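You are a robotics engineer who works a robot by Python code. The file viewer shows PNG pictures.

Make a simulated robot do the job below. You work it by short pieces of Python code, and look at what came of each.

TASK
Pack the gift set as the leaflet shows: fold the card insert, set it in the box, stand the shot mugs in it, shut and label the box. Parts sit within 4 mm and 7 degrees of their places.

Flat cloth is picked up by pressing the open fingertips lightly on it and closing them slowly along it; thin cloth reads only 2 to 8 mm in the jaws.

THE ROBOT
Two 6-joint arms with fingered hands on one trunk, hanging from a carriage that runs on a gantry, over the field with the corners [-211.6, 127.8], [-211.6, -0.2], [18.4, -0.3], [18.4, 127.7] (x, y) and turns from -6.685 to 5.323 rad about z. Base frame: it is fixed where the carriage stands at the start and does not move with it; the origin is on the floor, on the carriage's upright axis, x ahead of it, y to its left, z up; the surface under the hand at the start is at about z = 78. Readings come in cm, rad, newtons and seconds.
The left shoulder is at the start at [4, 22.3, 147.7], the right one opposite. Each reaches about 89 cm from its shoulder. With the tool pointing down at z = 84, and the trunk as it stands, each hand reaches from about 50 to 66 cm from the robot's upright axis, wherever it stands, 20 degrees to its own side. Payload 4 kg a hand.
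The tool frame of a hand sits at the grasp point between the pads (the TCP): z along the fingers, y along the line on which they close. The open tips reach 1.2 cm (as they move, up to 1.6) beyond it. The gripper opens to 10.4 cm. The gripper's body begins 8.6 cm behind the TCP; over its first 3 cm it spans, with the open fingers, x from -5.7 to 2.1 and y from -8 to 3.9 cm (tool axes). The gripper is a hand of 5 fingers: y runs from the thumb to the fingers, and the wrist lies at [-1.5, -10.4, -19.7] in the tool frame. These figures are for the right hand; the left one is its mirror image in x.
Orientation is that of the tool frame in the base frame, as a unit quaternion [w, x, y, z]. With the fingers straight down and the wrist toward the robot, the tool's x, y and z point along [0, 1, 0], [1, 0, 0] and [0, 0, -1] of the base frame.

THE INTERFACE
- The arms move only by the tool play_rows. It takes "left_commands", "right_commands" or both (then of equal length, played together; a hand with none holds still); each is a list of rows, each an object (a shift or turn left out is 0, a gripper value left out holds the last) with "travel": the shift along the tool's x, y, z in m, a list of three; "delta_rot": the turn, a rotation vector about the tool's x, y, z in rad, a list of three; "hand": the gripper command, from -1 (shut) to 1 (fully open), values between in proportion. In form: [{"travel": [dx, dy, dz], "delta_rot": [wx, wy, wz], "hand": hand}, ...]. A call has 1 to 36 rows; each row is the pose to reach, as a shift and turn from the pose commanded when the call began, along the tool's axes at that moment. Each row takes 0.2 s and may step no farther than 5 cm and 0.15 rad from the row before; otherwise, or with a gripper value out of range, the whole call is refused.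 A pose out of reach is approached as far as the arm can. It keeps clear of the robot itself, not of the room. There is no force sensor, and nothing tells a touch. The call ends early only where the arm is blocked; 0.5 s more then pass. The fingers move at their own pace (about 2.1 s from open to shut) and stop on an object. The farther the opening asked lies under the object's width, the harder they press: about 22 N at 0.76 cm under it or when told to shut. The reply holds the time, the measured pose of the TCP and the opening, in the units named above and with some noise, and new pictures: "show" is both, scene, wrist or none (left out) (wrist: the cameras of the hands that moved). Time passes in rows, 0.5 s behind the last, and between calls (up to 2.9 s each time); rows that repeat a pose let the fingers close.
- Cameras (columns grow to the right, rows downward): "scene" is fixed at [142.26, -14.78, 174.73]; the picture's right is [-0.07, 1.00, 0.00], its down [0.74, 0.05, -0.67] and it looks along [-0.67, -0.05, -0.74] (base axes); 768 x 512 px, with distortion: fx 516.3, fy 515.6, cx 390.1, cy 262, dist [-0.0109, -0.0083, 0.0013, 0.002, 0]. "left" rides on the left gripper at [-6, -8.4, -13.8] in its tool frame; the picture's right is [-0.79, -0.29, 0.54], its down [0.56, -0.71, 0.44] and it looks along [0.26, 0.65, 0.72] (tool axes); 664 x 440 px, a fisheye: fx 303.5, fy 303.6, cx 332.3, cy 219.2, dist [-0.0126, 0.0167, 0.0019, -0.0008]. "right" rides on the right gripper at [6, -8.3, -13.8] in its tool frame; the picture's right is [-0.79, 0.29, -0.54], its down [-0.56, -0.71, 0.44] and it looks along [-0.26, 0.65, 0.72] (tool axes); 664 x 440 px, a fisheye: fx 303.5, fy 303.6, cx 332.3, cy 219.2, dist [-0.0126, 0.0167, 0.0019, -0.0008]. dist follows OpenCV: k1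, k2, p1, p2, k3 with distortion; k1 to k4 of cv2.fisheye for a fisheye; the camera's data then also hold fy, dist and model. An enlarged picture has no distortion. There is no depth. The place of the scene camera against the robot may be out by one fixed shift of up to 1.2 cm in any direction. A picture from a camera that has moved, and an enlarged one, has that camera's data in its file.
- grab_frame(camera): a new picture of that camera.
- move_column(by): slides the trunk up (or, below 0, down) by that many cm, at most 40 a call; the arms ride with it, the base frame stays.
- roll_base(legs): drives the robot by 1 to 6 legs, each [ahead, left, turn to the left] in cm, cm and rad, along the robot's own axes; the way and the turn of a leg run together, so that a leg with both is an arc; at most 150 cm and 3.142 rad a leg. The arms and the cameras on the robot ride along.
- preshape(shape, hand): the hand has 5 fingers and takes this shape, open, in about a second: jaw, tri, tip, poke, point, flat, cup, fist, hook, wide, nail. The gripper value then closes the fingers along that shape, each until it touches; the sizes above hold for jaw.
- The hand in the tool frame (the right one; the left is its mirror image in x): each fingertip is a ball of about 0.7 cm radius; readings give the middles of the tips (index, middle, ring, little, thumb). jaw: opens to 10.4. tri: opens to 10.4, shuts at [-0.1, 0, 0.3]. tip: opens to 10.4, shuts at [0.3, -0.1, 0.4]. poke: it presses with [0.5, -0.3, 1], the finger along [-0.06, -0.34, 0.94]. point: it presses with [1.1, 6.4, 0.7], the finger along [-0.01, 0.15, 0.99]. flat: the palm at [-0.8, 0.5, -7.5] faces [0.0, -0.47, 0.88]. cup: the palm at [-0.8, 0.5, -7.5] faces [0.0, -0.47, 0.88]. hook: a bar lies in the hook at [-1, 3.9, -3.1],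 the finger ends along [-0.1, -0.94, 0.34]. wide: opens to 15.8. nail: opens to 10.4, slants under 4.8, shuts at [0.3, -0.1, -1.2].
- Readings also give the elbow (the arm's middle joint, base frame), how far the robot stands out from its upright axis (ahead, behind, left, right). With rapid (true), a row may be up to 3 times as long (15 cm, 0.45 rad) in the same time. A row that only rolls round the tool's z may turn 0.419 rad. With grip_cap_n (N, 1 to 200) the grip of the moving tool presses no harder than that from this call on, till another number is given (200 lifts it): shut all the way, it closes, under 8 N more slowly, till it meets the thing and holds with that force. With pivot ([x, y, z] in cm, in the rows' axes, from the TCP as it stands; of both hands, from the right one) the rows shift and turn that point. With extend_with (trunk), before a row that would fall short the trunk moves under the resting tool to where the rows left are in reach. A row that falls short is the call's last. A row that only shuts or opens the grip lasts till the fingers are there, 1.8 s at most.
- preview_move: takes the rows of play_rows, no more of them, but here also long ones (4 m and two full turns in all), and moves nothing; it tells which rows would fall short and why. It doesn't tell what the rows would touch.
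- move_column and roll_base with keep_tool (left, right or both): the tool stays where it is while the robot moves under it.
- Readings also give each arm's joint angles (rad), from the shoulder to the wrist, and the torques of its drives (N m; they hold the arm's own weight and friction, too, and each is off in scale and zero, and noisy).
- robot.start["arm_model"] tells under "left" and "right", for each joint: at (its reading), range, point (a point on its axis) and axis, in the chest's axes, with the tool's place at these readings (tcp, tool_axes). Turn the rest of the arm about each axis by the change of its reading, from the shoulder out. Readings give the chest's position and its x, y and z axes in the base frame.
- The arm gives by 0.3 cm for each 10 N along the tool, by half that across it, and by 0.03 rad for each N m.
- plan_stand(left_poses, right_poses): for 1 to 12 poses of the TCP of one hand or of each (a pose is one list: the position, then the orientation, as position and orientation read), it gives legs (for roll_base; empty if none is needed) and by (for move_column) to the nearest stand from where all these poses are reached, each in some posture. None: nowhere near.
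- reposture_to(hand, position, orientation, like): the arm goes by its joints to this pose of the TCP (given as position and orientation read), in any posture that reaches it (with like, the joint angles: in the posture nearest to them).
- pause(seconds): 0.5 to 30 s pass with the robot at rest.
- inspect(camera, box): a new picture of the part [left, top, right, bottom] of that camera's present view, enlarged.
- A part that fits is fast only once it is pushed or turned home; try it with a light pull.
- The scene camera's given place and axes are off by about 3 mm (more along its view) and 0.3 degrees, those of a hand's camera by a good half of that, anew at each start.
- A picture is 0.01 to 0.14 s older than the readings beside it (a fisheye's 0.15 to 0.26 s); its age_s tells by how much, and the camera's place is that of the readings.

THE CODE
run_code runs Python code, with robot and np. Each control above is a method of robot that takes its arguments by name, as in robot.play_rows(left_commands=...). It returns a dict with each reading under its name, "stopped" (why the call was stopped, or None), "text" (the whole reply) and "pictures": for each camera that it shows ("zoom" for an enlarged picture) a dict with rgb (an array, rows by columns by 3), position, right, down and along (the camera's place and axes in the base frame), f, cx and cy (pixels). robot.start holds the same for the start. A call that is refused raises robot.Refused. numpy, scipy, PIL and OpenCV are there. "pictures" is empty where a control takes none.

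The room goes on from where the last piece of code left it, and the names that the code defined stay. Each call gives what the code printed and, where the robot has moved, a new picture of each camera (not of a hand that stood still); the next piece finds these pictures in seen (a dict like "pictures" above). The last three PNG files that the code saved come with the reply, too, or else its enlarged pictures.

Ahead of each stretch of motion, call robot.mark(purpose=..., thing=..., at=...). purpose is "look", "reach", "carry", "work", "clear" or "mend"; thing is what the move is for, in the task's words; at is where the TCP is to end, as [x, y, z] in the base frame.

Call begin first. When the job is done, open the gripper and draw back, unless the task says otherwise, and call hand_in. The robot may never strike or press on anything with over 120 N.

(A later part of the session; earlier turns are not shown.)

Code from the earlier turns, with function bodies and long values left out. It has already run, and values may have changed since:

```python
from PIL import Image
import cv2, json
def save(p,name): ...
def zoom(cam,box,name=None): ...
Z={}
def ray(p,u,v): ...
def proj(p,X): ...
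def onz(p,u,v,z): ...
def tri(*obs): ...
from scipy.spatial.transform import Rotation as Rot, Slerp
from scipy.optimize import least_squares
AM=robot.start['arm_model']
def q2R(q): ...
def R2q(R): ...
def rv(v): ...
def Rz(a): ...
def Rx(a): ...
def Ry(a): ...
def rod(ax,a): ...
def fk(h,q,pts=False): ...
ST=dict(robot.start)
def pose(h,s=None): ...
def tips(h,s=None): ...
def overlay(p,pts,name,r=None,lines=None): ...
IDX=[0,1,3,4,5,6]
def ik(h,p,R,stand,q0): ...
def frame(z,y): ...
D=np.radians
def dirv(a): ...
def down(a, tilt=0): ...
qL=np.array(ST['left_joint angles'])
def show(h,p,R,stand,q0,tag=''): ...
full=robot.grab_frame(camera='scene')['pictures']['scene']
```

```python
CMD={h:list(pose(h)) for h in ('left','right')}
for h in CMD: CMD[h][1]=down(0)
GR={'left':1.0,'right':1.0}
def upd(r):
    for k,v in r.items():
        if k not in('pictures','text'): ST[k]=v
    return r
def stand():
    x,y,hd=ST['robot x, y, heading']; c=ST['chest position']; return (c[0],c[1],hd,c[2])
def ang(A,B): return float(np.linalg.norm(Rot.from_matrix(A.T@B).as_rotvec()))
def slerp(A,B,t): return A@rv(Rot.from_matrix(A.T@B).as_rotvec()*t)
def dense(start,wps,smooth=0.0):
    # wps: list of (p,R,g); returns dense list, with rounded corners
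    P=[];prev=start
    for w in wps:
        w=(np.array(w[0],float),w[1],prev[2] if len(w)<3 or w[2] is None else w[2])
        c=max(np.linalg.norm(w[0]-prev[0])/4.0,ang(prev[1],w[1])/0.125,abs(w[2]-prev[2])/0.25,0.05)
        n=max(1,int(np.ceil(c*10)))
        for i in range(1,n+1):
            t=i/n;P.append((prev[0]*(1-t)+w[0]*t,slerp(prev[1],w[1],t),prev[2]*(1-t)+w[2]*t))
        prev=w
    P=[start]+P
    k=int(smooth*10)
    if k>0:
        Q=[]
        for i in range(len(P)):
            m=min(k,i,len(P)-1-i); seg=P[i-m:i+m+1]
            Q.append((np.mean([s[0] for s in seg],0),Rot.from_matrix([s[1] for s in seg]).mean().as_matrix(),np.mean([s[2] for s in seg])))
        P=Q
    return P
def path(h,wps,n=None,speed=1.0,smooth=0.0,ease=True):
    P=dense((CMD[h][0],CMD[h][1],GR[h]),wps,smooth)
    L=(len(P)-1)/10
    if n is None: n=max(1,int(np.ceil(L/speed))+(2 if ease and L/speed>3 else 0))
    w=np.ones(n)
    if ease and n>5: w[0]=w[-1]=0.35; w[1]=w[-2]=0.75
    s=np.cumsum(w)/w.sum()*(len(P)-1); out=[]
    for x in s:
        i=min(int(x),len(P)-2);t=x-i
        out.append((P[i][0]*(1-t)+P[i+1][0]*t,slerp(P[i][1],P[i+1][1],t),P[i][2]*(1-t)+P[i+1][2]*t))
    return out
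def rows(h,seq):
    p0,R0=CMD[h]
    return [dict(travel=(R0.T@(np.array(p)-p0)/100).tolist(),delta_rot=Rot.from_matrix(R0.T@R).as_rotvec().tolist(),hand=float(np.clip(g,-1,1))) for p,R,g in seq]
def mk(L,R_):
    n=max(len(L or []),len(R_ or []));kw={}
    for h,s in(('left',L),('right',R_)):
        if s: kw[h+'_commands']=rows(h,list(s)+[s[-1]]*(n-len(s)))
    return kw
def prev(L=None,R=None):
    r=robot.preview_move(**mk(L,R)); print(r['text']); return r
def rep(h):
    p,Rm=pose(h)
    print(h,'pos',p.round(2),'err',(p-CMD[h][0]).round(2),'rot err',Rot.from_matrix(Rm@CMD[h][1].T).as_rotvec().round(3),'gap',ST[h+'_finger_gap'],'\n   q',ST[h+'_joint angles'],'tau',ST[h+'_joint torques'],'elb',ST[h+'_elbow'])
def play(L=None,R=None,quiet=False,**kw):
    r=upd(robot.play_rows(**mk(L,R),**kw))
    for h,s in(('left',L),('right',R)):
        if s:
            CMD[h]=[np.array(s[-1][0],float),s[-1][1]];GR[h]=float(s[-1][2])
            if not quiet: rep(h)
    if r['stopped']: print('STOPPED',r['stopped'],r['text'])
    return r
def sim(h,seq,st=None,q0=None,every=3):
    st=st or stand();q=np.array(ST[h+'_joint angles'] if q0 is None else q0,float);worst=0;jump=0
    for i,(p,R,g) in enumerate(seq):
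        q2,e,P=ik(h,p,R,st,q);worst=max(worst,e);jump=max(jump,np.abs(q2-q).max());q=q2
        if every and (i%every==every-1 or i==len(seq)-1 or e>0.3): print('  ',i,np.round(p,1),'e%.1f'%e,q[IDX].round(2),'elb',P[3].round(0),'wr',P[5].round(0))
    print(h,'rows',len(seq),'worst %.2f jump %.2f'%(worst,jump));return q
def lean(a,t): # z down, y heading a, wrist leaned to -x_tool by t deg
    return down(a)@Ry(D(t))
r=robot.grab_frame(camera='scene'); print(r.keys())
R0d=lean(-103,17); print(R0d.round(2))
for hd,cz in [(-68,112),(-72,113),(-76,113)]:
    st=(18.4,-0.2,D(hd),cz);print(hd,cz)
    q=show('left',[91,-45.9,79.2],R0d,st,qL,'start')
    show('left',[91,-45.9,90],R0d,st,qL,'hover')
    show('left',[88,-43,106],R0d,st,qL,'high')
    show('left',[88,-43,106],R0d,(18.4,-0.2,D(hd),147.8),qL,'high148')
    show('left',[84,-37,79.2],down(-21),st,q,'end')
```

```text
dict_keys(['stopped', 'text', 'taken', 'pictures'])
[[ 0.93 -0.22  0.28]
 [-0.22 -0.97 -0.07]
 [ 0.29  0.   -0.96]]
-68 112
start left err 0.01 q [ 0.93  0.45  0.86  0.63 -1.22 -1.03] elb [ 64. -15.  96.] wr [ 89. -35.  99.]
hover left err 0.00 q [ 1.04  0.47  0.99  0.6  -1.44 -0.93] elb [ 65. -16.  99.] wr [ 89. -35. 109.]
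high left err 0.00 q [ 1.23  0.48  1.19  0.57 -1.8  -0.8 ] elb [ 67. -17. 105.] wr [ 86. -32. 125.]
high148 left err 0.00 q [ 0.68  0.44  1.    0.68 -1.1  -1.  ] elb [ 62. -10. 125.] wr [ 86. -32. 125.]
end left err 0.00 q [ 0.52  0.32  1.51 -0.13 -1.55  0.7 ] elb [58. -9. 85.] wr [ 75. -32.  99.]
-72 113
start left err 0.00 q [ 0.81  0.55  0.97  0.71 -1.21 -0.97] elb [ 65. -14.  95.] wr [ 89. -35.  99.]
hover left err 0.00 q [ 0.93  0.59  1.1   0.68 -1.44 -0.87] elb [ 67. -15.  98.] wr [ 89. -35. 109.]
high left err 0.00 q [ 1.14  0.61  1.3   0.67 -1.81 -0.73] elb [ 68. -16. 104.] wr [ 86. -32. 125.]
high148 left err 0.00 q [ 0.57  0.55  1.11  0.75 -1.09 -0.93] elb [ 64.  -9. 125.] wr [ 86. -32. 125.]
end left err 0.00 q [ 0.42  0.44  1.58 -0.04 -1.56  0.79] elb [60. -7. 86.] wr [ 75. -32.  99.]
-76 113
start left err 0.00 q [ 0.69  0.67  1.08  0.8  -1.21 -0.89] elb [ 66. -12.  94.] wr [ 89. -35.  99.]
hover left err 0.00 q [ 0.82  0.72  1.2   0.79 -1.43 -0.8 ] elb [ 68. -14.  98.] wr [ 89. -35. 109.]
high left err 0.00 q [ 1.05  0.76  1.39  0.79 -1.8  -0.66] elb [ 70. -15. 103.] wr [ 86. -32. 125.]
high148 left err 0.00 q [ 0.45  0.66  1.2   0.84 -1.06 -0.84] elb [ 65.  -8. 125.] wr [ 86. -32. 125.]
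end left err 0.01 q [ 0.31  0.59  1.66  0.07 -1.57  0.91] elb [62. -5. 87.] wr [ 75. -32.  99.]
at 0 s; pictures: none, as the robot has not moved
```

```python
def xfer(p,R,sa,sb):
    M=Rz(sb[2]-sa[2]); return M@(np.array(p,float)-[sa[0],sa[1],0])+[sb[0],sb[1],0], M@R
S1=(18.3,-0.1,D(-64),113); S2=(18.3,-0.1,D(-17),113)
s0=stand()
pl,Rl=xfer([88,-43,106],R0d,S1,s0)
pr,Rr_=xfer([72,-28,114],down(-20,10),S2,s0)
print(pl,pr)
Lp=path('left',[(pl,Rl)],n=16)
Rp=path('right',[(CMD['right'][0]+[-1,5,11.5],slerp(CMD['right'][1],Rr_,0.25)),(pr,Rr_)],n=16,smooth=1.5)
sim('left',Lp);sim('right',Rp)
show('left',[91,-45.9,79.2],R0d,S1,qL,'start')
show('left',[88,-43,106],R0d,S1,qL,'start')
show('right',[72,-28,114],down(-20,10),S2,[0.8,0,0,1,0,-1,0],'ready')
prev(Lp,Rp);
```

```text
[ 69.11885915  43.90891363 106.        ] [ 59.57168674 -10.92102593 114.        ]
   2 [ 60.7  42.8 103. ] e0.0 [ 0.42  0.37  1.34  0.43 -1.12 -0.21] elb [ 20.  35. 120.] wr [ 50.  44. 123.]
   5 [ 62.8  43.1 103.8] e0.0 [ 0.5   0.36  1.25  0.48 -1.11 -0.41] elb [ 22.  34. 121.] wr [ 52.  45. 123.]
   8 [ 64.9  43.3 104.5] e0.0 [ 0.58  0.36  1.15  0.53 -1.1  -0.62] elb [ 24.  34. 123.] wr [ 54.  46. 124.]
   11 [ 67.   43.6 105.2] e0.0 [ 0.67  0.35  1.03  0.57 -1.09 -0.84] elb [ 27.  34. 124.] wr [ 56.  46. 125.]
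   14 [ 68.9  43.9 105.9] e0.0 [ 0.78  0.34  0.88  0.61 -1.08 -1.05] elb [ 29.  34. 127.] wr [ 58.  47. 125.]
   15 [ 69.1  43.9 106. ] e0.0 [ 0.79  0.34  0.86  0.62 -1.08 -1.08] elb [ 29.  34. 127.] wr [ 58.  47. 125.]
left rows 16 worst 0.02 jump 0.08
   0 [ 36.7 -49.2 103.8] e0.5 [-0.87  1.4   1.92  0.13 -0.36  1.27] elb [  1. -56. 142.] wr [ 27. -50. 123.]
   1 [ 36.5 -48.1 106.3] e8.0 [-0.81  1.35  2.11  0.54 -0.48  0.84] elb [  1. -56. 140.] wr [ 27. -47. 124.]
   2 [ 36.3 -46.6 109.7] e9.1 [-0.74  1.33  2.23  0.52 -0.62  0.84] elb [  1. -56. 140.] wr [ 27. -43. 127.]
   3 [ 36.6 -44.6 112.2] e9.1 [-0.66  1.28  2.32  0.51 -0.76  0.84] elb [  0. -55. 138.] wr [ 28. -41. 130.]
   4 [ 37.8 -42.2 113.7] e9.5 [-0.62  1.27  2.39  0.54 -0.83  0.84] elb [  1. -55. 138.] wr [ 28. -39. 131.]
   5 [ 39.7 -39.3 114. ] e3.2 [-0.55  1.2   2.37  0.43 -0.93  0.92] elb [  0. -54. 136.] wr [ 28. -39. 133.]
   8 [ 46.2 -29.9 114. ] e0.0 [ 0.04  0.15  2.26  0.09 -1.55  0.12] elb [  8. -27. 114.] wr [ 34. -31. 133.]
   11 [ 52.8 -20.6 114. ] e0.0 [ 0.22 -0.3   2.02 -0.28 -1.43 -0.1 ] elb [ 14. -12. 116.] wr [ 40. -22. 132.]
   12 [ 55.  -17.5 114. ] e0.3 [ 0.26 -0.38  1.92 -0.37 -1.36 -0.09] elb [ 15.  -9. 118.] wr [ 42. -19. 132.]
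   13 [ 57.2 -14.3 114. ] e4.1 [ 0.3  -0.38  1.82 -0.45 -1.28 -0.07] elb [ 16.  -9. 118.] wr [ 44. -17. 131.]
   14 [ 58.8 -12.  114. ] e6.6 [ 0.33 -0.38  1.73 -0.51 -1.23 -0.04] elb [ 17.  -9. 119.] wr [ 45. -16. 131.]
   15 [ 59.6 -10.9 114. ] e7.7 [ 0.35 -0.38  1.7  -0.54 -1.21 -0.02] elb [ 18.  -9. 119.] wr [ 46. -16. 131.]
right rows 16 worst 9.46 jump 0.48
start left err 0.00 q [ 1.06  0.34  0.62  0.57 -1.13 -1.13] elb [ 64. -16. 100.] wr [ 89. -35.  99.]
start left err 0.00 q [ 1.27  0.37  1.09  0.51 -1.75 -0.85] elb [ 65. -17. 106.] wr [ 86. -32. 125.]
ready right err 6.43 q [ 1.16 -0.38  1.65 -0.55 -1.98 -0.02] elb [ 48. -19. 103.] wr [ 58. -28. 131.]
right hand would fall short: row 1, 2, 3, 4, 5, 6, 7, 12, 13, 14, 15, 16 (row 1: the arm can't take that pose from this posture; short by 0.7 cm and 0.0 rad; the last pose is in reach with the trunk moved by -65.0 cm; with extend_with the robot looks for a place from which the rows are in reach)
left fingertips at the last pose, as now bent (base frame): [[73.0, 39.4, 105.4], [74.4, 40.9, 105.9], [75.6, 42.4, 106.9], [76.4, 44.0, 109.3], [64.6, 47.5, 105.8]]
right fingertips at the last pose, as now bent (base frame): [[65.4, -10.1, 114.7], [65.4, -12.2, 114.6], [65.2, -14.2, 115.0], [64.4, -16.6, 116.7], [53.8, -10.6, 112.7]]
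at 0 s; pictures: scene
```

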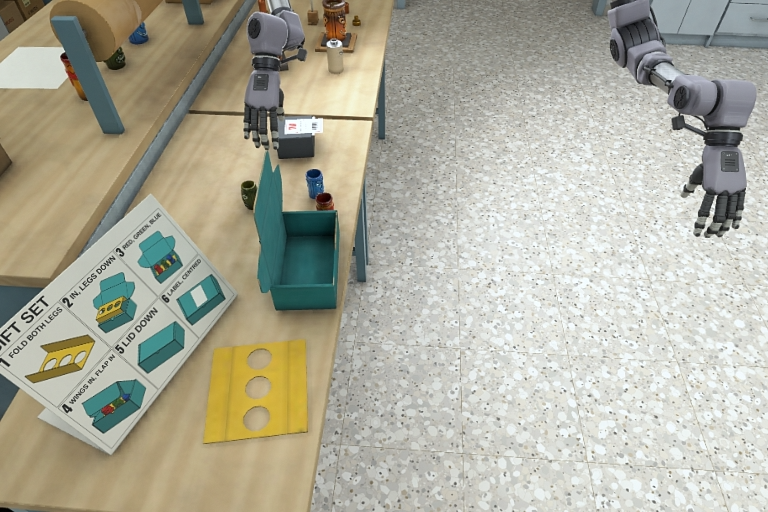

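```python
def wfk(h,q,st):
    T,O,P=fk(h,q,True);B=Rz(st[2]);o=np.array([st[0],st[1],st[3]]);return B@T+o,B@O,P@B.T+o
def jwps(h,p,R,qg=None,k=12,st=None,q0=None,start=None):
    st=st or stand();q0=np.array(ST[h+'_joint angles'] if q0 is None else q0,float)
    q1,e,_=ik(h,p,R,st,q0 if qg is None else qg); assert e<0.3,e
    start=start or CMD[h]
    T0,O0,_=wfk(h,q0,st); dp=start[0]-T0; dR=start[1]@O0.T; W=[]
    for i in range(1,k):
        t=i/k;T,O,_=wfk(h,q0*(1-t)+q1*t,st);W.append((T+dp*(1-t),slerp(dR,np.eye(3),t)@O))
    return W+[(np.array(p,float),R)]
pr=np.array([60,-24,113.]);Rr_=down(0,20)
W=jwps('right',pr,Rr_,[0.4,0,0,1.8,0,-1,0])
Rp=path('right',W,n=14);Lp=path('left',[(pl,Rl)],n=14)
sim('right',Rp,every=1)
show('right',*xfer(pr,Rr_,s0,S1),S1,[0.8,0,0,1,0,-1,0],'ready S1')
prev(Lp,Rp);
```

```text
0 [ 37.4 -49.9 102.6] e0.0 [-0.72  1.21  1.93  0.35 -0.47  0.88] elb [ -2. -54. 137.] wr [ 26. -51. 122.]
   1 [ 38.9 -50.  102.6] e0.0 [-0.62  1.07  1.92  0.31 -0.53  0.78] elb [ -3. -52. 133.] wr [ 27. -50. 121.]
   2 [ 41.5 -48.9 102.6] e0.0 [-0.47  0.87  1.91  0.24 -0.63  0.64] elb [ -3. -49. 127.] wr [ 28. -48. 120.]
   3 [ 44.1 -46.8 102.6] e0.0 [-0.34  0.69  1.9   0.18 -0.71  0.52] elb [ -2. -44. 122.] wr [ 30. -45. 120.]
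   4 [ 46.3 -44.5 102.9] e0.0 [-0.25  0.57  1.89  0.14 -0.77  0.44] elb [ -0. -41. 119.] wr [ 31. -43. 120.]
   5 [ 48.5 -42.1 103.5] e0.0 [-0.17  0.46  1.88  0.1  -0.83  0.36] elb [  2. -38. 117.] wr [ 33. -40. 120.]
   6 [ 50.6 -39.5 104.3] e0.0 [-0.1   0.36  1.88  0.07 -0.87  0.29] elb [  4. -34. 115.] wr [ 35. -38. 120.]
   7 [ 52.5 -36.8 105.3] e0.0 [-0.03  0.27  1.87  0.04 -0.92  0.23] elb [  6. -31. 115.] wr [ 37. -36. 121.]
   8 [ 54.2 -34.3 106.5] e0.0 [ 0.03  0.18  1.87  0.01 -0.96  0.17] elb [  8. -29. 114.] wr [ 38. -34. 122.]
   9 [ 55.8 -31.8 107.8] e0.0 [ 0.09  0.11  1.86 -0.01 -1.    0.12] elb [ 10. -26. 114.] wr [ 40. -32. 123.]
   10 [ 57.3 -29.2 109.4] e0.0 [ 0.14  0.04  1.86 -0.04 -1.03  0.07] elb [ 12. -24. 114.] wr [ 41. -30. 125.]
   11 [ 58.6 -26.7 111.1] e0.0 [ 0.19 -0.03  1.86 -0.06 -1.06  0.02] elb [ 14. -21. 115.] wr [ 42. -28. 126.]
   12 [ 59.6 -24.9 112.4] e0.0 [ 0.23 -0.08  1.85 -0.08 -1.09 -0.02] elb [ 15. -19. 115.] wr [ 43. -26. 127.]
   13 [ 60. -24. 113.] e0.0 [ 0.24 -0.1   1.85 -0.09 -1.1  -0.03] elb [ 15. -19. 115.] wr [ 43. -25. 128.]
right rows 14 worst 0.02 jump 0.20
ready S1 right err 0.00 q [ 1.04 -0.11  1.92 -0.12 -1.97 -0.04] elb [ 17. -40.  98.] wr [ 14. -50. 128.]
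every row is in reach
left fingertips at the last pose, as now bent (base frame): [[73.0, 39.4, 105.4], [74.4, 40.9, 105.9], [75.6, 42.4, 106.9], [76.4, 44.0, 109.3], [64.6, 47.5, 105.8]]
right fingertips at the last pose, as now bent (base frame): [[65.5, -22.8, 114.7], [65.7, -24.9, 114.6], [65.5, -27.0, 115.0], [64.5, -29.4, 116.5], [54.5, -23.9, 110.8]]
at 0 s; pictures: scene
```

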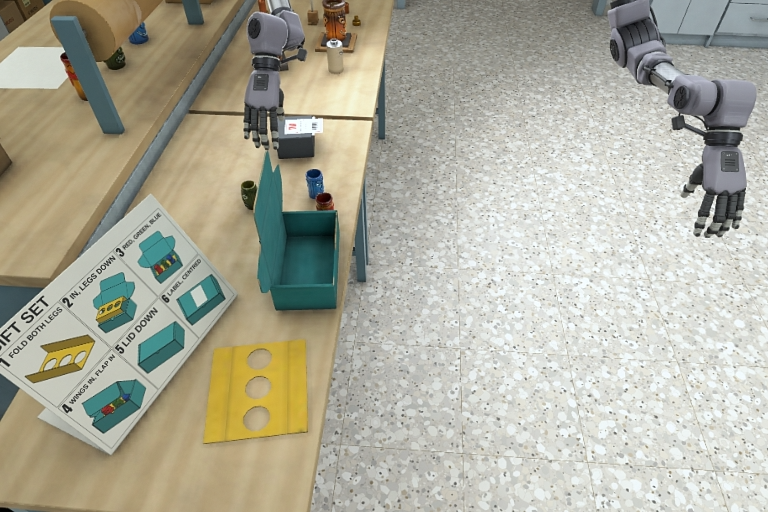

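```python
R0=CMD['right'][1]
Rp=path('right',[([37.5,-42,102.8],slerp(R0,Rr_,0.15)),([41,-34,105],slerp(R0,Rr_,0.4)),([50,-27,109],slerp(R0,Rr_,0.7)),(pr,Rr_)],n=15,smooth=1.0)
Lp=path('left',[(pl,Rl)],n=15)
sim('right',Rp,every=1)
prev(Lp,Rp);
```

```text
0 [ 36.9 -48.7 102.6] e0.0 [-0.73  1.21  1.96  0.38 -0.49  0.86] elb [ -2. -55. 137.] wr [ 26. -50. 122.]
   1 [ 37.1 -46.4 102.7] e0.0 [-0.66  1.09  2.02  0.39 -0.6   0.75] elb [ -3. -53. 133.] wr [ 26. -48. 122.]
   2 [ 37.5 -43.5 102.8] e0.0 [-0.58  0.93  2.08  0.37 -0.73  0.63] elb [ -5. -50. 129.] wr [ 26. -45. 122.]
   3 [ 38.2 -40.7 103.3] e0.0 [-0.5   0.78  2.13  0.33 -0.85  0.52] elb [ -5. -46. 125.] wr [ 26. -42. 122.]
   4 [ 39.3 -37.9 103.9] e0.0 [-0.42  0.62  2.17  0.28 -0.95  0.42] elb [ -5. -42. 121.] wr [ 27. -39. 123.]
   5 [ 40.6 -35.4 104.7] e0.0 [-0.35  0.47  2.19  0.23 -1.03  0.31] elb [ -4. -38. 118.] wr [ 28. -37. 123.]
   6 [ 42.3 -33.2 105.6] e0.0 [-0.27  0.34  2.19  0.18 -1.1   0.22] elb [ -2. -34. 116.] wr [ 29. -35. 123.]
   7 [ 44.4 -31.3 106.5] e0.0 [-0.19  0.23  2.17  0.13 -1.14  0.14] elb [  1. -30. 114.] wr [ 31. -33. 124.]
   8 [ 46.7 -29.6 107.5] e0.0 [-0.12  0.13  2.14  0.08 -1.17  0.08] elb [  3. -27. 114.] wr [ 32. -31. 125.]
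   9 [ 49.  -28.  108.5] e0.0 [-0.05  0.04  2.11  0.03 -1.18  0.03] elb [  6. -24. 113.] wr [ 34. -29. 125.]
   10 [ 51.5 -26.7 109.6] e0.0 [ 0.03 -0.01  2.06 -0.01 -1.18 -0.01] elb [  8. -22. 114.] wr [ 36. -28. 126.]
   11 [ 54.2 -25.7 110.7] e0.0 [ 0.1  -0.05  2.   -0.04 -1.16 -0.02] elb [ 10. -20. 114.] wr [ 39. -27. 127.]
   12 [ 57.  -24.9 111.8] e0.0 [ 0.17 -0.08  1.93 -0.06 -1.13 -0.03] elb [ 13. -20. 115.] wr [ 41. -26. 127.]
   13 [ 59.  -24.3 112.6] e0.0 [ 0.22 -0.1   1.88 -0.08 -1.11 -0.03] elb [ 14. -19. 115.] wr [ 43. -26. 128.]
   14 [ 60. -24. 113.] e0.0 [ 0.24 -0.1   1.85 -0.09 -1.1  -0.03] elb [ 15. -19. 115.] wr [ 43. -25. 128.]
right rows 15 worst 0.02 jump 0.16
every row is in reach
left fingertips at the last pose, as now bent (base frame): [[73.0, 39.4, 105.4], [74.4, 40.9, 105.9], [75.6, 42.4, 106.9], [76.4, 44.0, 109.3], [64.6, 47.5, 105.8]]
right fingertips at the last pose, as now bent (base frame): [[65.5, -22.8, 114.7], [65.7, -24.9, 114.6], [65.5, -27.0, 115.0], [64.5, -29.4, 116.5], [54.5, -23.9, 110.8]]
at 0 s; pictures: scene
```

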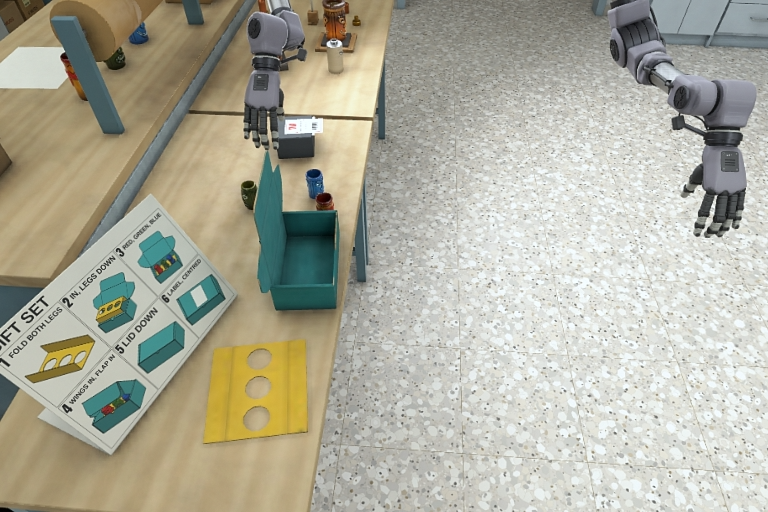

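```python
print('flap top -x',tri((Z['box'],289,32),(Z['rbox'],603,245)),tri((Z['box'],289,32),(Z['rbox'],597,270)))
print('flap top +x',tri((Z['box'],256,200),(Z['rbox'],614,120)))
robot.mark(purpose='reach',thing='card insert',at=[88,-43,106])
r=play(Lp,Rp)
print(r['text'])
```

```text
flap top -x (array([ 51.64, -47.68, 108.01]), [0.2, 0.2]) (array([ 50.82, -48.01, 107.42]), [0.16, 0.16])
flap top +x (array([ 69.7 , -45.92, 107.23]), [0.19, 0.19])
left pos [ 69.09  43.88 105.86] err [-0.03 -0.03 -0.14] rot err [-0.001 -0.004 -0.006] gap 10.34 
   q [0.787, 0.342, 0.0, 0.869, 0.623, -1.082, -1.079] tau [19.82, 6.36, -0.36, 7.28, -0.31, 0.6, 0.02] elb [29.17, 33.71, 127.02]
right pos [ 59.93 -24.07 112.96] err [-0.07 -0.07 -0.04] rot err [ 0.002  0.004 -0.001] gap 10.38 
   q [0.25, -0.108, 0.0, 1.847, -0.091, -1.103, -0.031] tau [12.63, -0.62, 0.02, 8.14, -0.6, 1.06, 0.15] elb [15.49, -18.86, 115.52]
time: 3.5
left_position: [69.09, 43.88, 105.86]
left_orientation: [-0.062, 0.894, 0.424, 0.135]
left_finger_gap: 10.34
left_shape: jaw
left_fingertips: [[-1.15, 5.82, 0.3], [0.97, 5.88, 0.43], [3.06, 5.87, -0.06], [5.52, 5.43, -1.81], [-0.02, -5.87, 0.25]]
left_joint angles: [0.787, 0.342, 0.0, 0.869, 0.623, -1.082, -1.079]
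left_joint torques: [19.82, 6.36, -0.36, 7.28, -0.31, 0.6, 0.02]
left_elbow: [29.17, 33.71, 127.02]
right_position: [59.93, -24.07, 112.96]
right_orientation: [0.121, 0.697, 0.696, 0.122]
right_finger_gap: 10.38
right_shape: jaw
right_fingertips: [[1.06, 5.77, 0.32], [-1.02, 5.92, 0.43], [-3.08, 5.93, -0.03], [-5.58, 5.48, -1.73], [0.0, -5.93, 0.25]]
right_joint angles: [0.25, -0.108, 0.0, 1.847, -0.091, -1.103, -0.031]
right_joint torques: [12.63, -0.62, 0.02, 8.14, -0.6, 1.06, 0.15]
right_elbow: [15.49, -18.86, 115.52]
left joints allow a turn about the tool's z of: [0.175, -2.094]
right joints allow a turn about the tool's z of: [0.175, -1.92]
trunk travel left (down, up): [-65.0, 15.0]
robot x, y, heading: [0.15, -0.05, 0.001]
stands out: [77.4, 9.4, 52.0, 30.2]
chest position: [0.04, 0.0, 147.83]
chest axes: [[1.0, 0.0, -0.0001], [0.0, 1.0, 0.0], [0.0001, 0.0, 1.0]]
at 4 s; pictures: scene, right, left
```

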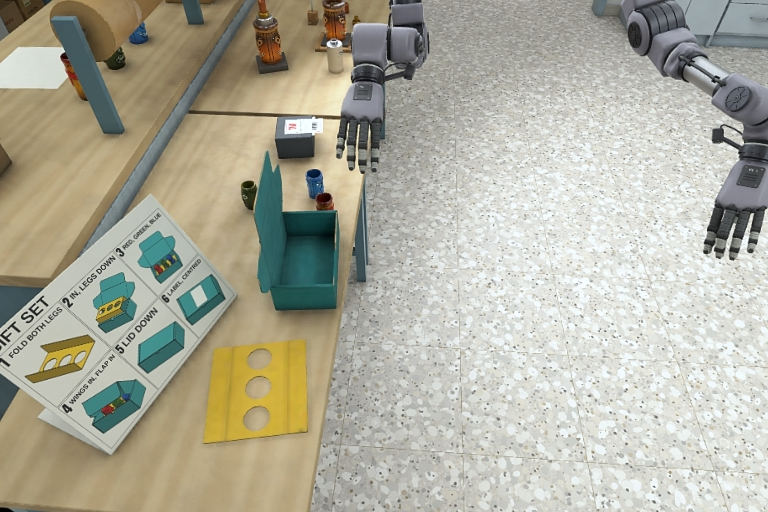

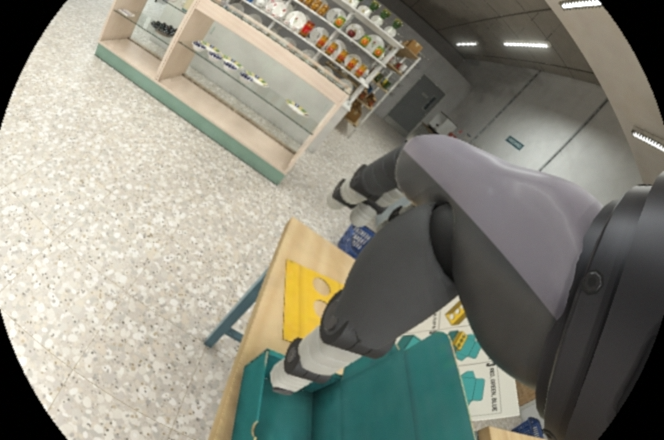

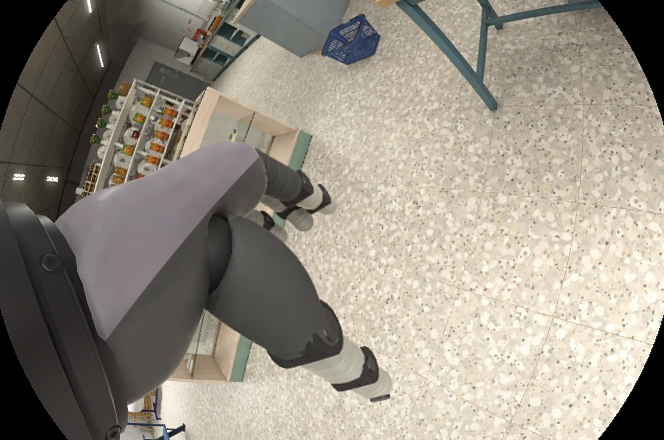

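```python
Z['r2ins']=zoom('right',[230,210,370,400],'a.png')
Z['r2box']=zoom('right',[220,300,500,440],'b.png')
def arc(dx,dy,dth):
    if abs(dth)<1e-6: return [dx,dy,0]
    V=np.array([[np.sin(dth),-(1-np.cos(dth))],[1-np.cos(dth),np.sin(dth)]])/dth
    a=np.linalg.solve(V,[dx,dy]); return [float(a[0]),float(a[1]),float(dth)]
def sync(h,n=1):
    CMD[h]=list(pose(h))
def goto(x,y,hd,keep=None):
    s=stand(); d=Rz(-s[2])@[x-s[0],y-s[1],0]
    kw=dict(keep_tool=keep) if keep else {}
    r=upd(robot.roll_base(legs=[arc(d[0],d[1],D(hd)-s[2])],**kw)); s2=stand()
    for h in CMD:
        if keep in(h,'both'): continue
        CMD[h]=list(xfer(*CMD[h],s,s2))
    print('stand',np.round(s2,3),r['stopped']); rep('left');rep('right'); return r
r=goto(18.2,0.0,-64)
```

```text
stand [ 1.8070e+01  6.0000e-02 -1.1170e+00  1.4771e+02] None
left pos [ 87.7  -42.95 106.03] err [-0.07 -0.1   0.03] rot err [-0.004 -0.002 -0.005] gap 10.38 
   q [0.787, 0.342, 0.0, 0.869, 0.621, -1.082, -1.079] tau [19.84, 6.4, -0.36, 7.21, -0.22, 0.63, -0.05] elb [61.27, -11.34, 127.14]
right pos [ 22.72 -64.5  112.91] err [ 0.   -0.14 -0.09] rot err [ 0.002  0.002 -0.002] gap 10.38 
   q [0.248, -0.108, 0.0, 1.847, -0.091, -1.101, -0.031] tau [13.46, -1.42, 0.11, 7.64, -0.76, 0.96, 0.1] elb [8.11, -22.06, 115.54]
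at 7 s; pictures: scene, right, left, a.png, b.png
```

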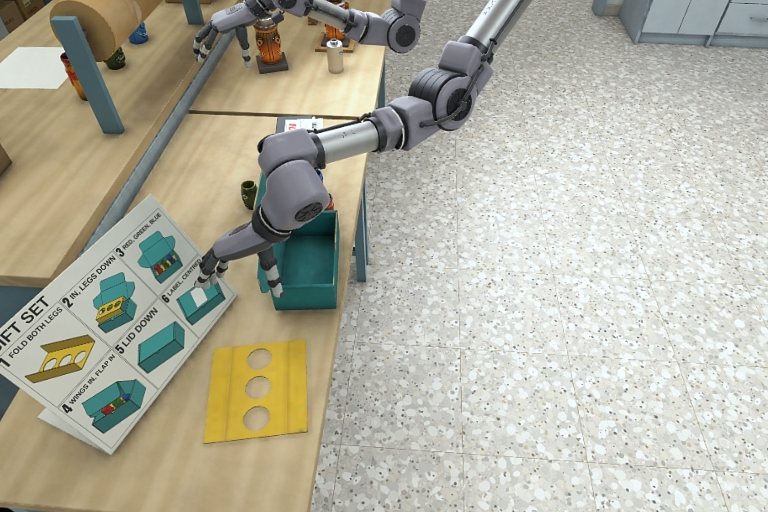

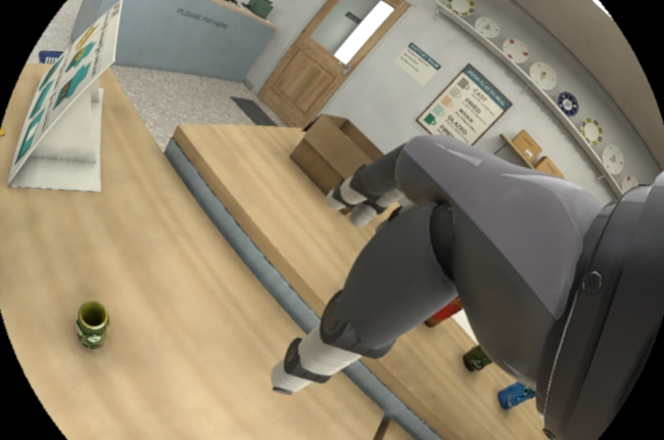

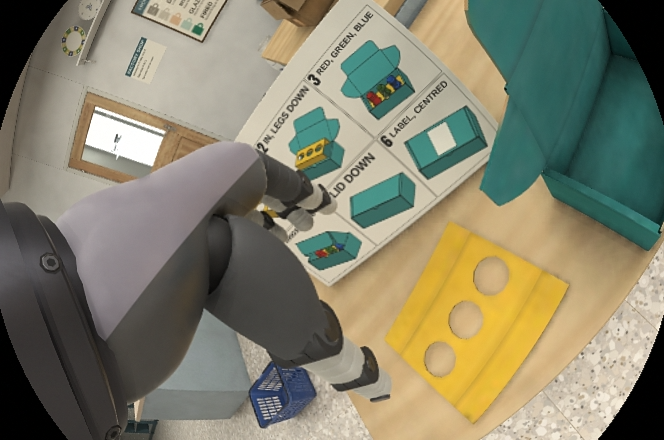

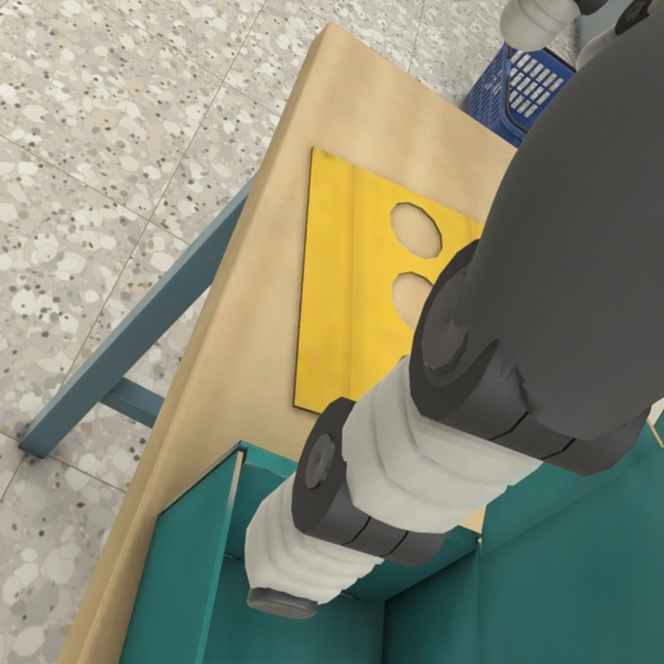

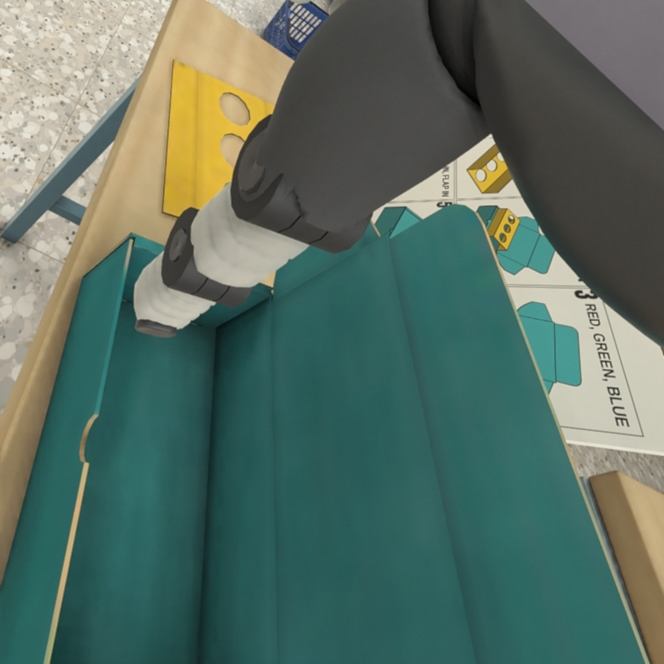

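```python
Z['l1ins']=zoom('left',[375,210,590,430],'a.png')
Z['l1box']=zoom('left',[450,20,664,260],'b.png')
Z['l1leaf']=zoom('left',[325,30,495,200],'c.png')
Z['r3green']=zoom('right',[55,285,130,360])
Z['s1lh']=zoom('scene',[180,230,300,310])
S1state=dict(ST)
```

```text
at 7 s; pictures: a.png, b.png, c.png
```

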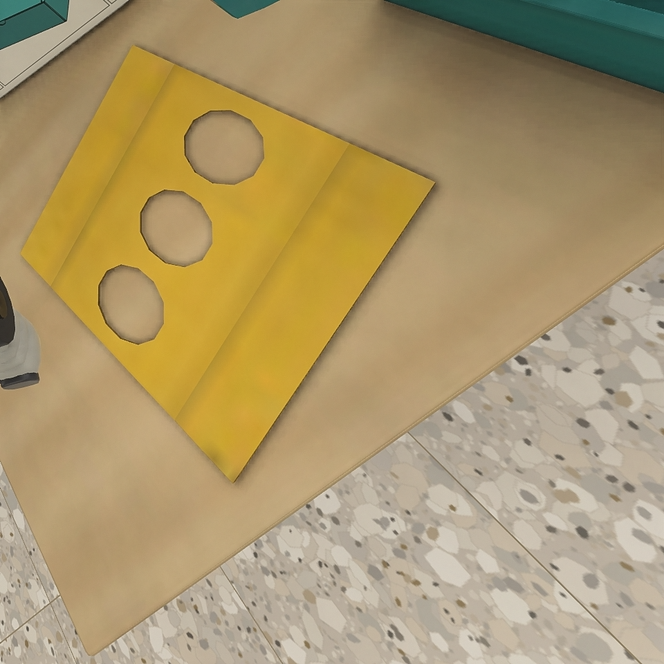

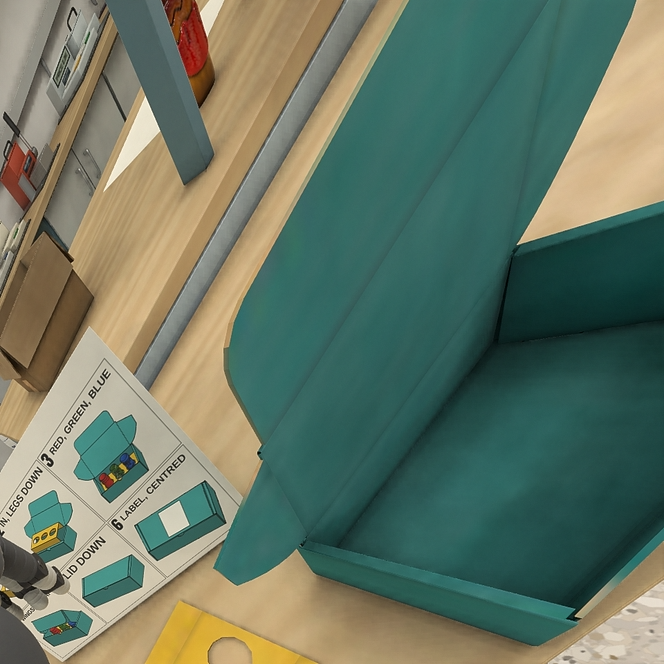

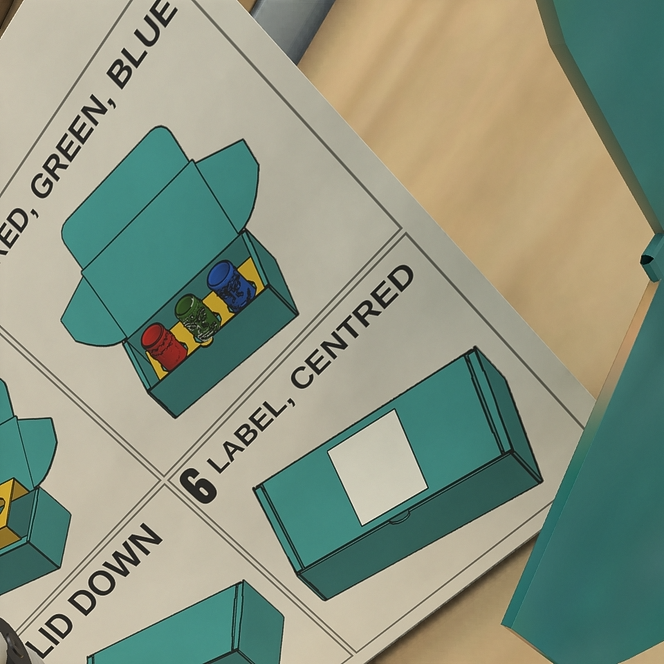

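```python
CAMOF={}
for k in Z:
    CAMOF[k]='scene' if abs(Z[k]['position'][0]-142.26)<0.01 else ('left' if k.startswith('l1') else 'right')
CAL={'scene':np.zeros(6),'left':np.zeros(6),'right':np.zeros(6)}
def fix(p,cam,c=None):
    c=CAL[cam] if c is None else c
    M=np.stack([p['right'],p['down'],p['along']],1); U,_,Vt=np.linalg.svd(M); M=U@Vt
    M2=M@rv(c[3:]); q=dict(p); q['position']=np.array(p['position'])+M@c[:3]; q['right'],q['down'],q['along']=M2.T; return q
def crops(items,name,s=8,w=16):
    T=[]
    for k,u,v in items:
        im=Z[k]['rgb']; M=np.array([[s,0,-s*u+w*s],[0,s,-s*v+w*s]],float)
        c=cv2.warpAffine(im,M,(2*w*s,2*w*s),flags=cv2.INTER_CUBIC)
        cv2.drawMarker(c,(w*s,w*s),(255,0,0),cv2.MARKER_CROSS,14,1)
        cv2.putText(c,'%s %g,%g'%(k,u,v),(3,14),0,0.45,(255,255,255),1); T.append(c)
    while len(T)%4: T.append(np.zeros_like(T[0]))
    Image.fromarray(np.vstack([np.hstack(T[i:i+4]) for i in range(0,len(T),4)])).save(name)
OBS={'ia':[('ins',235,103),('l1ins',134,45),('rbox',523,377)],
'ib':[('ins',570,69),('l1ins',434,181),('r2ins',295,405)],
'ic':[('ins',577,406),('l1ins',234,483),('rins',242,199),('r2ins',313,147)],
'id':[('ins',195,451),('l1ins',21,255)]}
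crops([o for k in OBS for o in OBS[k]],'a.png')
O2={'bpf':[('box',481,412),('rbox',320,220),('r2ins',242,441),('l1box',579,620)],
'bpb':[('box',301,416),('rbox',454,315),('l1box',299,549),('r2ins',478,541)],
'bmb':[('box',334,205),('rbox',366,525),('l1box',515,246),('mug',335,362)],
'bmf':[('box',490,201),('rbox',152,412),('mug',688,353)]}
crops([o for k in O2 for o in O2[k]],'b.png',s=5,w=25)
```

```text
at 7 s; pictures: a.png, b.png
```

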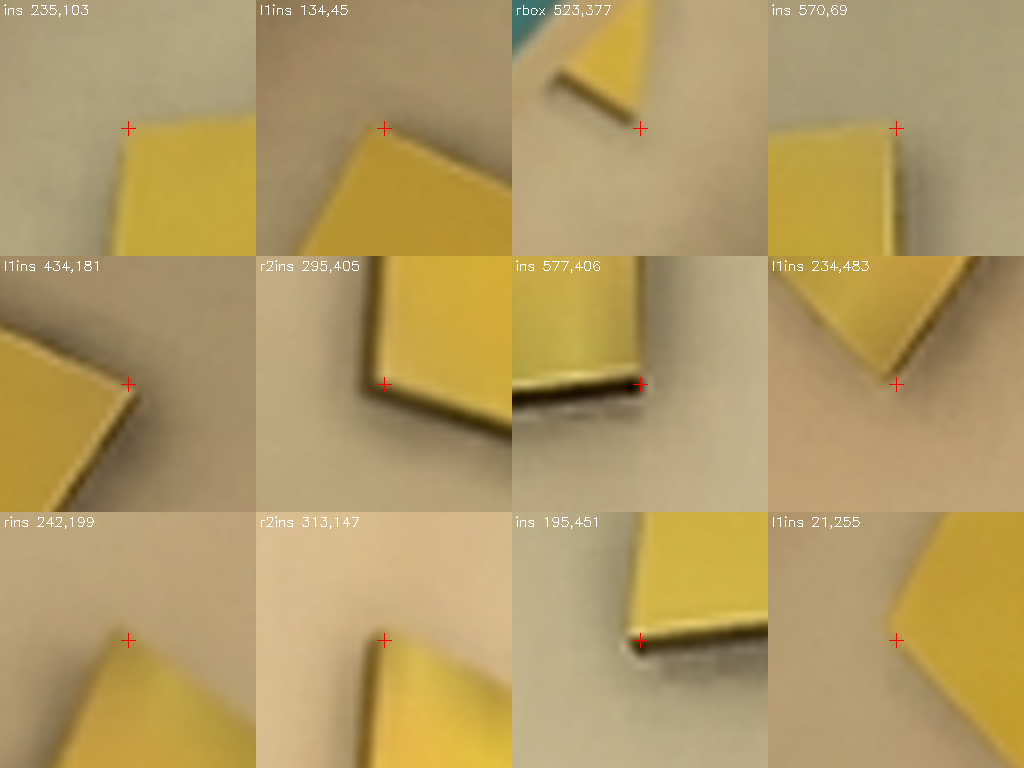

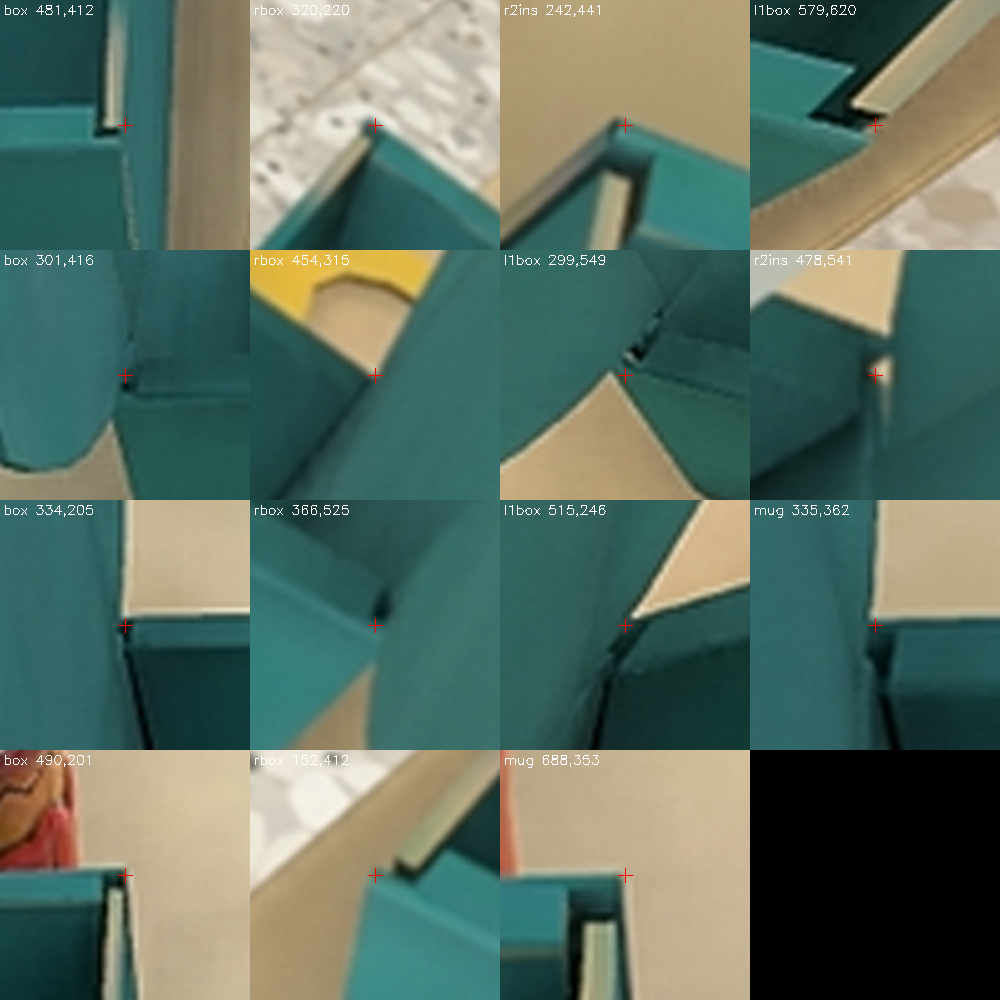

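```python
OBS={'ia':[('ins',234.7,102.3),('l1ins',132.4,44.4),('rbox',522.6,375.2)],
'ib':[('ins',569.6,68.0),('l1ins',434.2,181.8),('r2ins',293.8,404.7)],
'ic':[('ins',576.9,404.7),('l1ins',232.4,482.0),('rins',240.8,197.3),('r2ins',312.3,145.8)],
'id':[('ins',193.6,450.0),('l1ins',19.7,253.8)],
'fwp':[('box',478.6,412.8),('rbox',318,222.5),('r2ins',240,450.5),('l1box',578,617)],
'fwm':[('box',488,203.5),('rbox',157.5,410.5),('mug',683,362.3)],
'bpf':[('box',480,415.5),('rbox',318.5,218.6),('r2ins',240.5,439.5),('l1box',577.5,623.5)],
'bmf':[('box',489.7,200),('rbox',150.5,412),('mug',687.2,353)],
'bmb':[('box',333.7,203.3),('l1box',516,244.5),('mug',334,361)],
'red':[('mug',602,279),('rmug',439,108)],
'blue':[('mug',538,126),('rmug',357,430)],
}
LEVEL=[['ia','ib','ic','id'],['fwp','fwm'],['bpf','bmf']]
def BA(OBS,LEVEL,verbose=True):
    names=list(OBS); X0=np.array([tri(*[(Z[k],u,v) for k,u,v in OBS[n]])[0] for n in names])
    views={}
    for n in names:
        for k,u,v in OBS[n]:
            if CAMOF[k]!='scene': views.setdefault(tuple(np.round(Z[k]['position'],0)),len(views))
    nv=len(views)
    def unpack(x): return dict(scene=x[:6],left=x[6:12],right=x[12:18]),x[18:18+6*nv].reshape(-1,6),x[18+6*nv:].reshape(-1,3)
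    def res(x,det=False):
        c,dv,X=unpack(x);r=[];Dd={}
        for n,Xn in zip(names,X):
            for k,u,v in OBS[n]:
                cc=c[CAMOF[k]]
                if CAMOF[k]!='scene': cc=cc+dv[views[tuple(np.round(Z[k]['position'],0))]]
                p=fix(Z[k],CAMOF[k],cc); e=(proj(p,Xn)-[u,v]); r+=list(e/1.0); Dd[(n,k)]=e.round(1)
        r+=list(c['scene']/np.array([.7,.7,.9,.005,.005,.005]))
        for h in('left','right'): r+=list(c[h]/np.array([.15,.15,.25,.003,.003,.003]))
        r+=list((dv/np.array([.05,.05,.05,.0015,.0015,.0015])).ravel())
        for L in LEVEL:
            zz=np.array([X[names.index(n),2] for n in L]); r+=list((zz-zz.mean())/0.02)
        return Dd if det else np.array(r)
    s=least_squares(res,np.r_[np.zeros(18+6*nv),X0.ravel()],loss='soft_l1',f_scale=2)
    c,dv,X=unpack(s.x); C=np.linalg.inv(s.jac.T@s.jac); sd=np.sqrt(np.diag(C))[18+6*nv:].reshape(-1,3)
    if verbose:
        for k in c: print(k,c[k].round(4))
        for n,Xn,e in zip(names,X,sd): print(n,Xn.round(2),e.round(2))
        print({k:v.tolist() for k,v in res(s.x,True).items() if np.abs(v).max()>1.0},s.cost)
    return c,dict(zip(names,X))
c,PT=BA(OBS,LEVEL)
print([np.linalg.norm(PT[a]-PT[b]).round(2) for a,b in [('ia','ib'),('ib','ic'),('ic','id'),('id','ia'),('fwp','fwm'),('bpf','bmf')]])
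```

```text
scene [ 3.516e-01  4.358e-01 -6.320e-02 -3.000e-04  2.000e-03 -5.200e-03]
left [-0.0325  0.0622  0.0147 -0.0013 -0.0003  0.0001]
right [ 0.0232  0.0489 -0.1481 -0.0032  0.0006 -0.0014]
ia [ 84.1  -56.65  78.36] [0.19 0.21 0.24]
ib [ 80.21 -37.12  78.36] [0.17 0.17 0.24]
ic [101.2  -32.93  78.36] [0.23 0.18 0.24]
id [105.12 -52.42  78.36] [0.24 0.22 0.24]
fwp [ 70.95 -31.68  86.34] [0.15 0.15 0.19]
fwm [ 46.98 -34.32  86.34] [0.16 0.15 0.19]
bpf [ 71.32 -31.5   86.47] [0.15 0.15 0.19]
bmf [ 46.57 -34.19  86.47] [0.16 0.15 0.19]
bmb [ 48.27 -47.97  86.61] [0.81 0.35 0.77]
red [ 41.12 -38.54  85.33] [0.15 0.15 0.2 ]
blue [ 31.23 -42.95  85.16] [0.16 0.15 0.23]
{} 5.017068571749324
[np.float64(19.91), np.float64(21.4), np.float64(19.89), np.float64(21.45), np.float64(24.11), np.float64(24.9)]
at 7 s; pictures: none, as the robot has not moved
```

```python
CAL.update(c)
def column(by,keep=None):
    s=stand(); kw=dict(keep_tool=keep) if keep else {}
    r=upd(robot.move_column(by=by,**kw)); s2=stand()
    for h in CMD:
        if keep not in(h,'both'): CMD[h][0]=CMD[h][0]+[0,0,s2[3]-s[3]]
    print('stand',np.round(s2,2),r['stopped']); rep('left');rep('right'); return r
robot.mark(purpose='reach',thing='card insert',at=[91.7,-45,79.2])
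r=column(-34,'both')
sync('left');sync('right')
Lp=path('left',[([91.7,-45.0,87],R0d)])
sim('left',Lp)
sim('left',[([91.7,-45,79],R0d,1)])
```

```text
stand [ 1.8130e+01 -2.0000e-02 -1.1200e+00  1.1373e+02] None
left pos [ 87.78 -43.07 106.08] err [ 0.01 -0.22  0.08] rot err [-0.004 -0.002 -0.005] gap 10.38 
   q [1.25, 0.377, 0.0, 1.115, 0.518, -1.74, -0.845] tau [21.45, 2.55, -0.56, 5.93, -0.17, 0.7, 0.0] elb [65.05, -16.38, 106.57]
right pos [ 22.7  -64.51 112.96] err [-0.02 -0.15 -0.04] rot err [ 0.002  0.002 -0.002] gap 10.38 
   q [1.023, -0.119, 0.0, 1.929, -0.129, -1.957, -0.044] tau [18.11, -0.36, 0.0, 3.77, -0.05, 1.04, 0.11] elb [16.8, -39.41, 98.7]
   2 [ 89.4 -43.8  98.4] e0.0 [ 1.14  0.39  1.05  0.54 -1.58 -0.9 ] elb [ 65. -15. 103.] wr [ 88. -33. 118.]
   5 [ 91.4 -44.9  88.3] e0.0 [ 1.09  0.38  0.82  0.56 -1.34 -1.03] elb [ 64. -15. 102.] wr [ 90. -34. 108.]
   6 [ 91.7 -45.   87. ] e0.0 [ 1.09  0.38  0.77  0.56 -1.3  -1.05] elb [ 64. -15. 102.] wr [ 90. -34. 106.]
left rows 7 worst 0.02 jump 0.09
   0 [ 91.7 -45.   79. ] e0.0 [ 1.08  0.36  0.55  0.6  -1.09 -1.17] elb [ 64. -15. 101.] wr [ 90. -34.  98.]
left rows 1 worst 0.00 jump 0.65
at 12 s; pictures: scene
```

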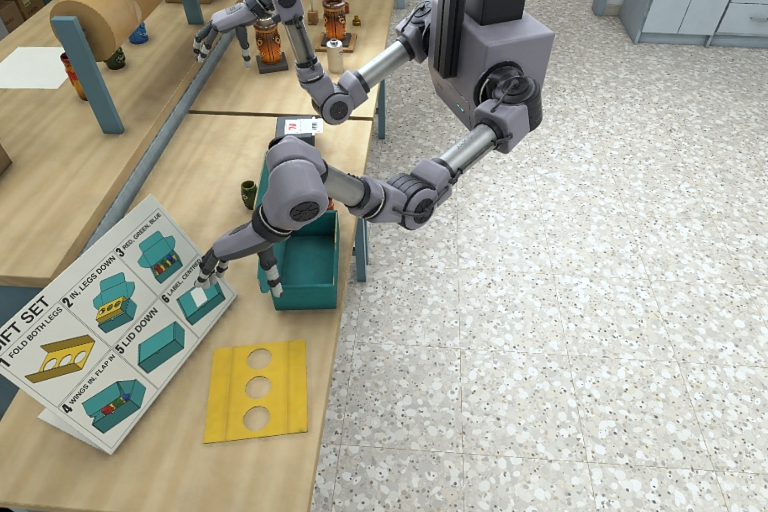

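```python
def F(k): return fix(Z[k],CAMOF[k])
def zz(key,cam,box,name=None):
    Z[key]=zoom(cam,box,name);CAMOF[key]=cam;return F(key)
print('edge',[onz(F('l1ins'),u,v,78.15).round(2) for u,v in [(660,245),(412,426),(100,650)]],[onz(F('ins'),u,v,78.15).round(2) for u,v in [(697,0),(615,511)]])
TL=np.array(ST['left_fingertips'])
def presspose(xy,hd,ln,zt,T=TL):
    R=lean(hd,ln)
    for it in range(3):
        w=T@R.T; dz=w[:4,2].min()-w[4,2]
        R=rv(dirv(hd+90)*dz/11.7)@R
    w=T@R.T; 
    return np.array([xy[0],xy[1],zt-w[4,2]]),R,w
C0=np.mean([PT[k] for k in('ia','ib','ic','id')],0); A0=11.3
pp,Rp0,w=presspose(C0[:2]-dirv(A0)[:2]*0.6,-103,17,78.3+0.7)
print(pp,(w+pp).round(2))
Lp=path('left',[(pp+[0,0,4],Rp0)])
r=play(Lp)
zz('l2ins','left',[330,130,664,440],'a.png');
```

```text
edge [array([ 77.37, -30.7 ,  78.15]), array([ 90.89, -30.63,  78.15]), array([116.9 , -30.63,  78.15])] [array([ 74.43, -30.12,  78.15]), array([106.59, -29.98,  78.15])]
[ 92.06969657 -44.89967617  79.43460268] [[ 89.77 -50.36  79.  ]
 [ 91.77 -50.87  79.5 ]
 [ 93.59 -51.24  80.58]
 [ 95.5  -51.15  82.95]
 [ 93.44 -39.2   79.  ]]
left pos [ 91.96 -44.86  83.41] err [-0.11  0.04 -0.02] rot err [0.003 0.002 0.002] gap 10.38 
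   q [1.052, 0.387, 0.0, 0.723, 0.618, -1.206, -1.098] tau [22.38, 4.19, -0.39, 6.69, -0.3, 0.61, -0.05] elb [63.86, -14.67, 100.7]
at 15 s; pictures: scene, left, a.png
```

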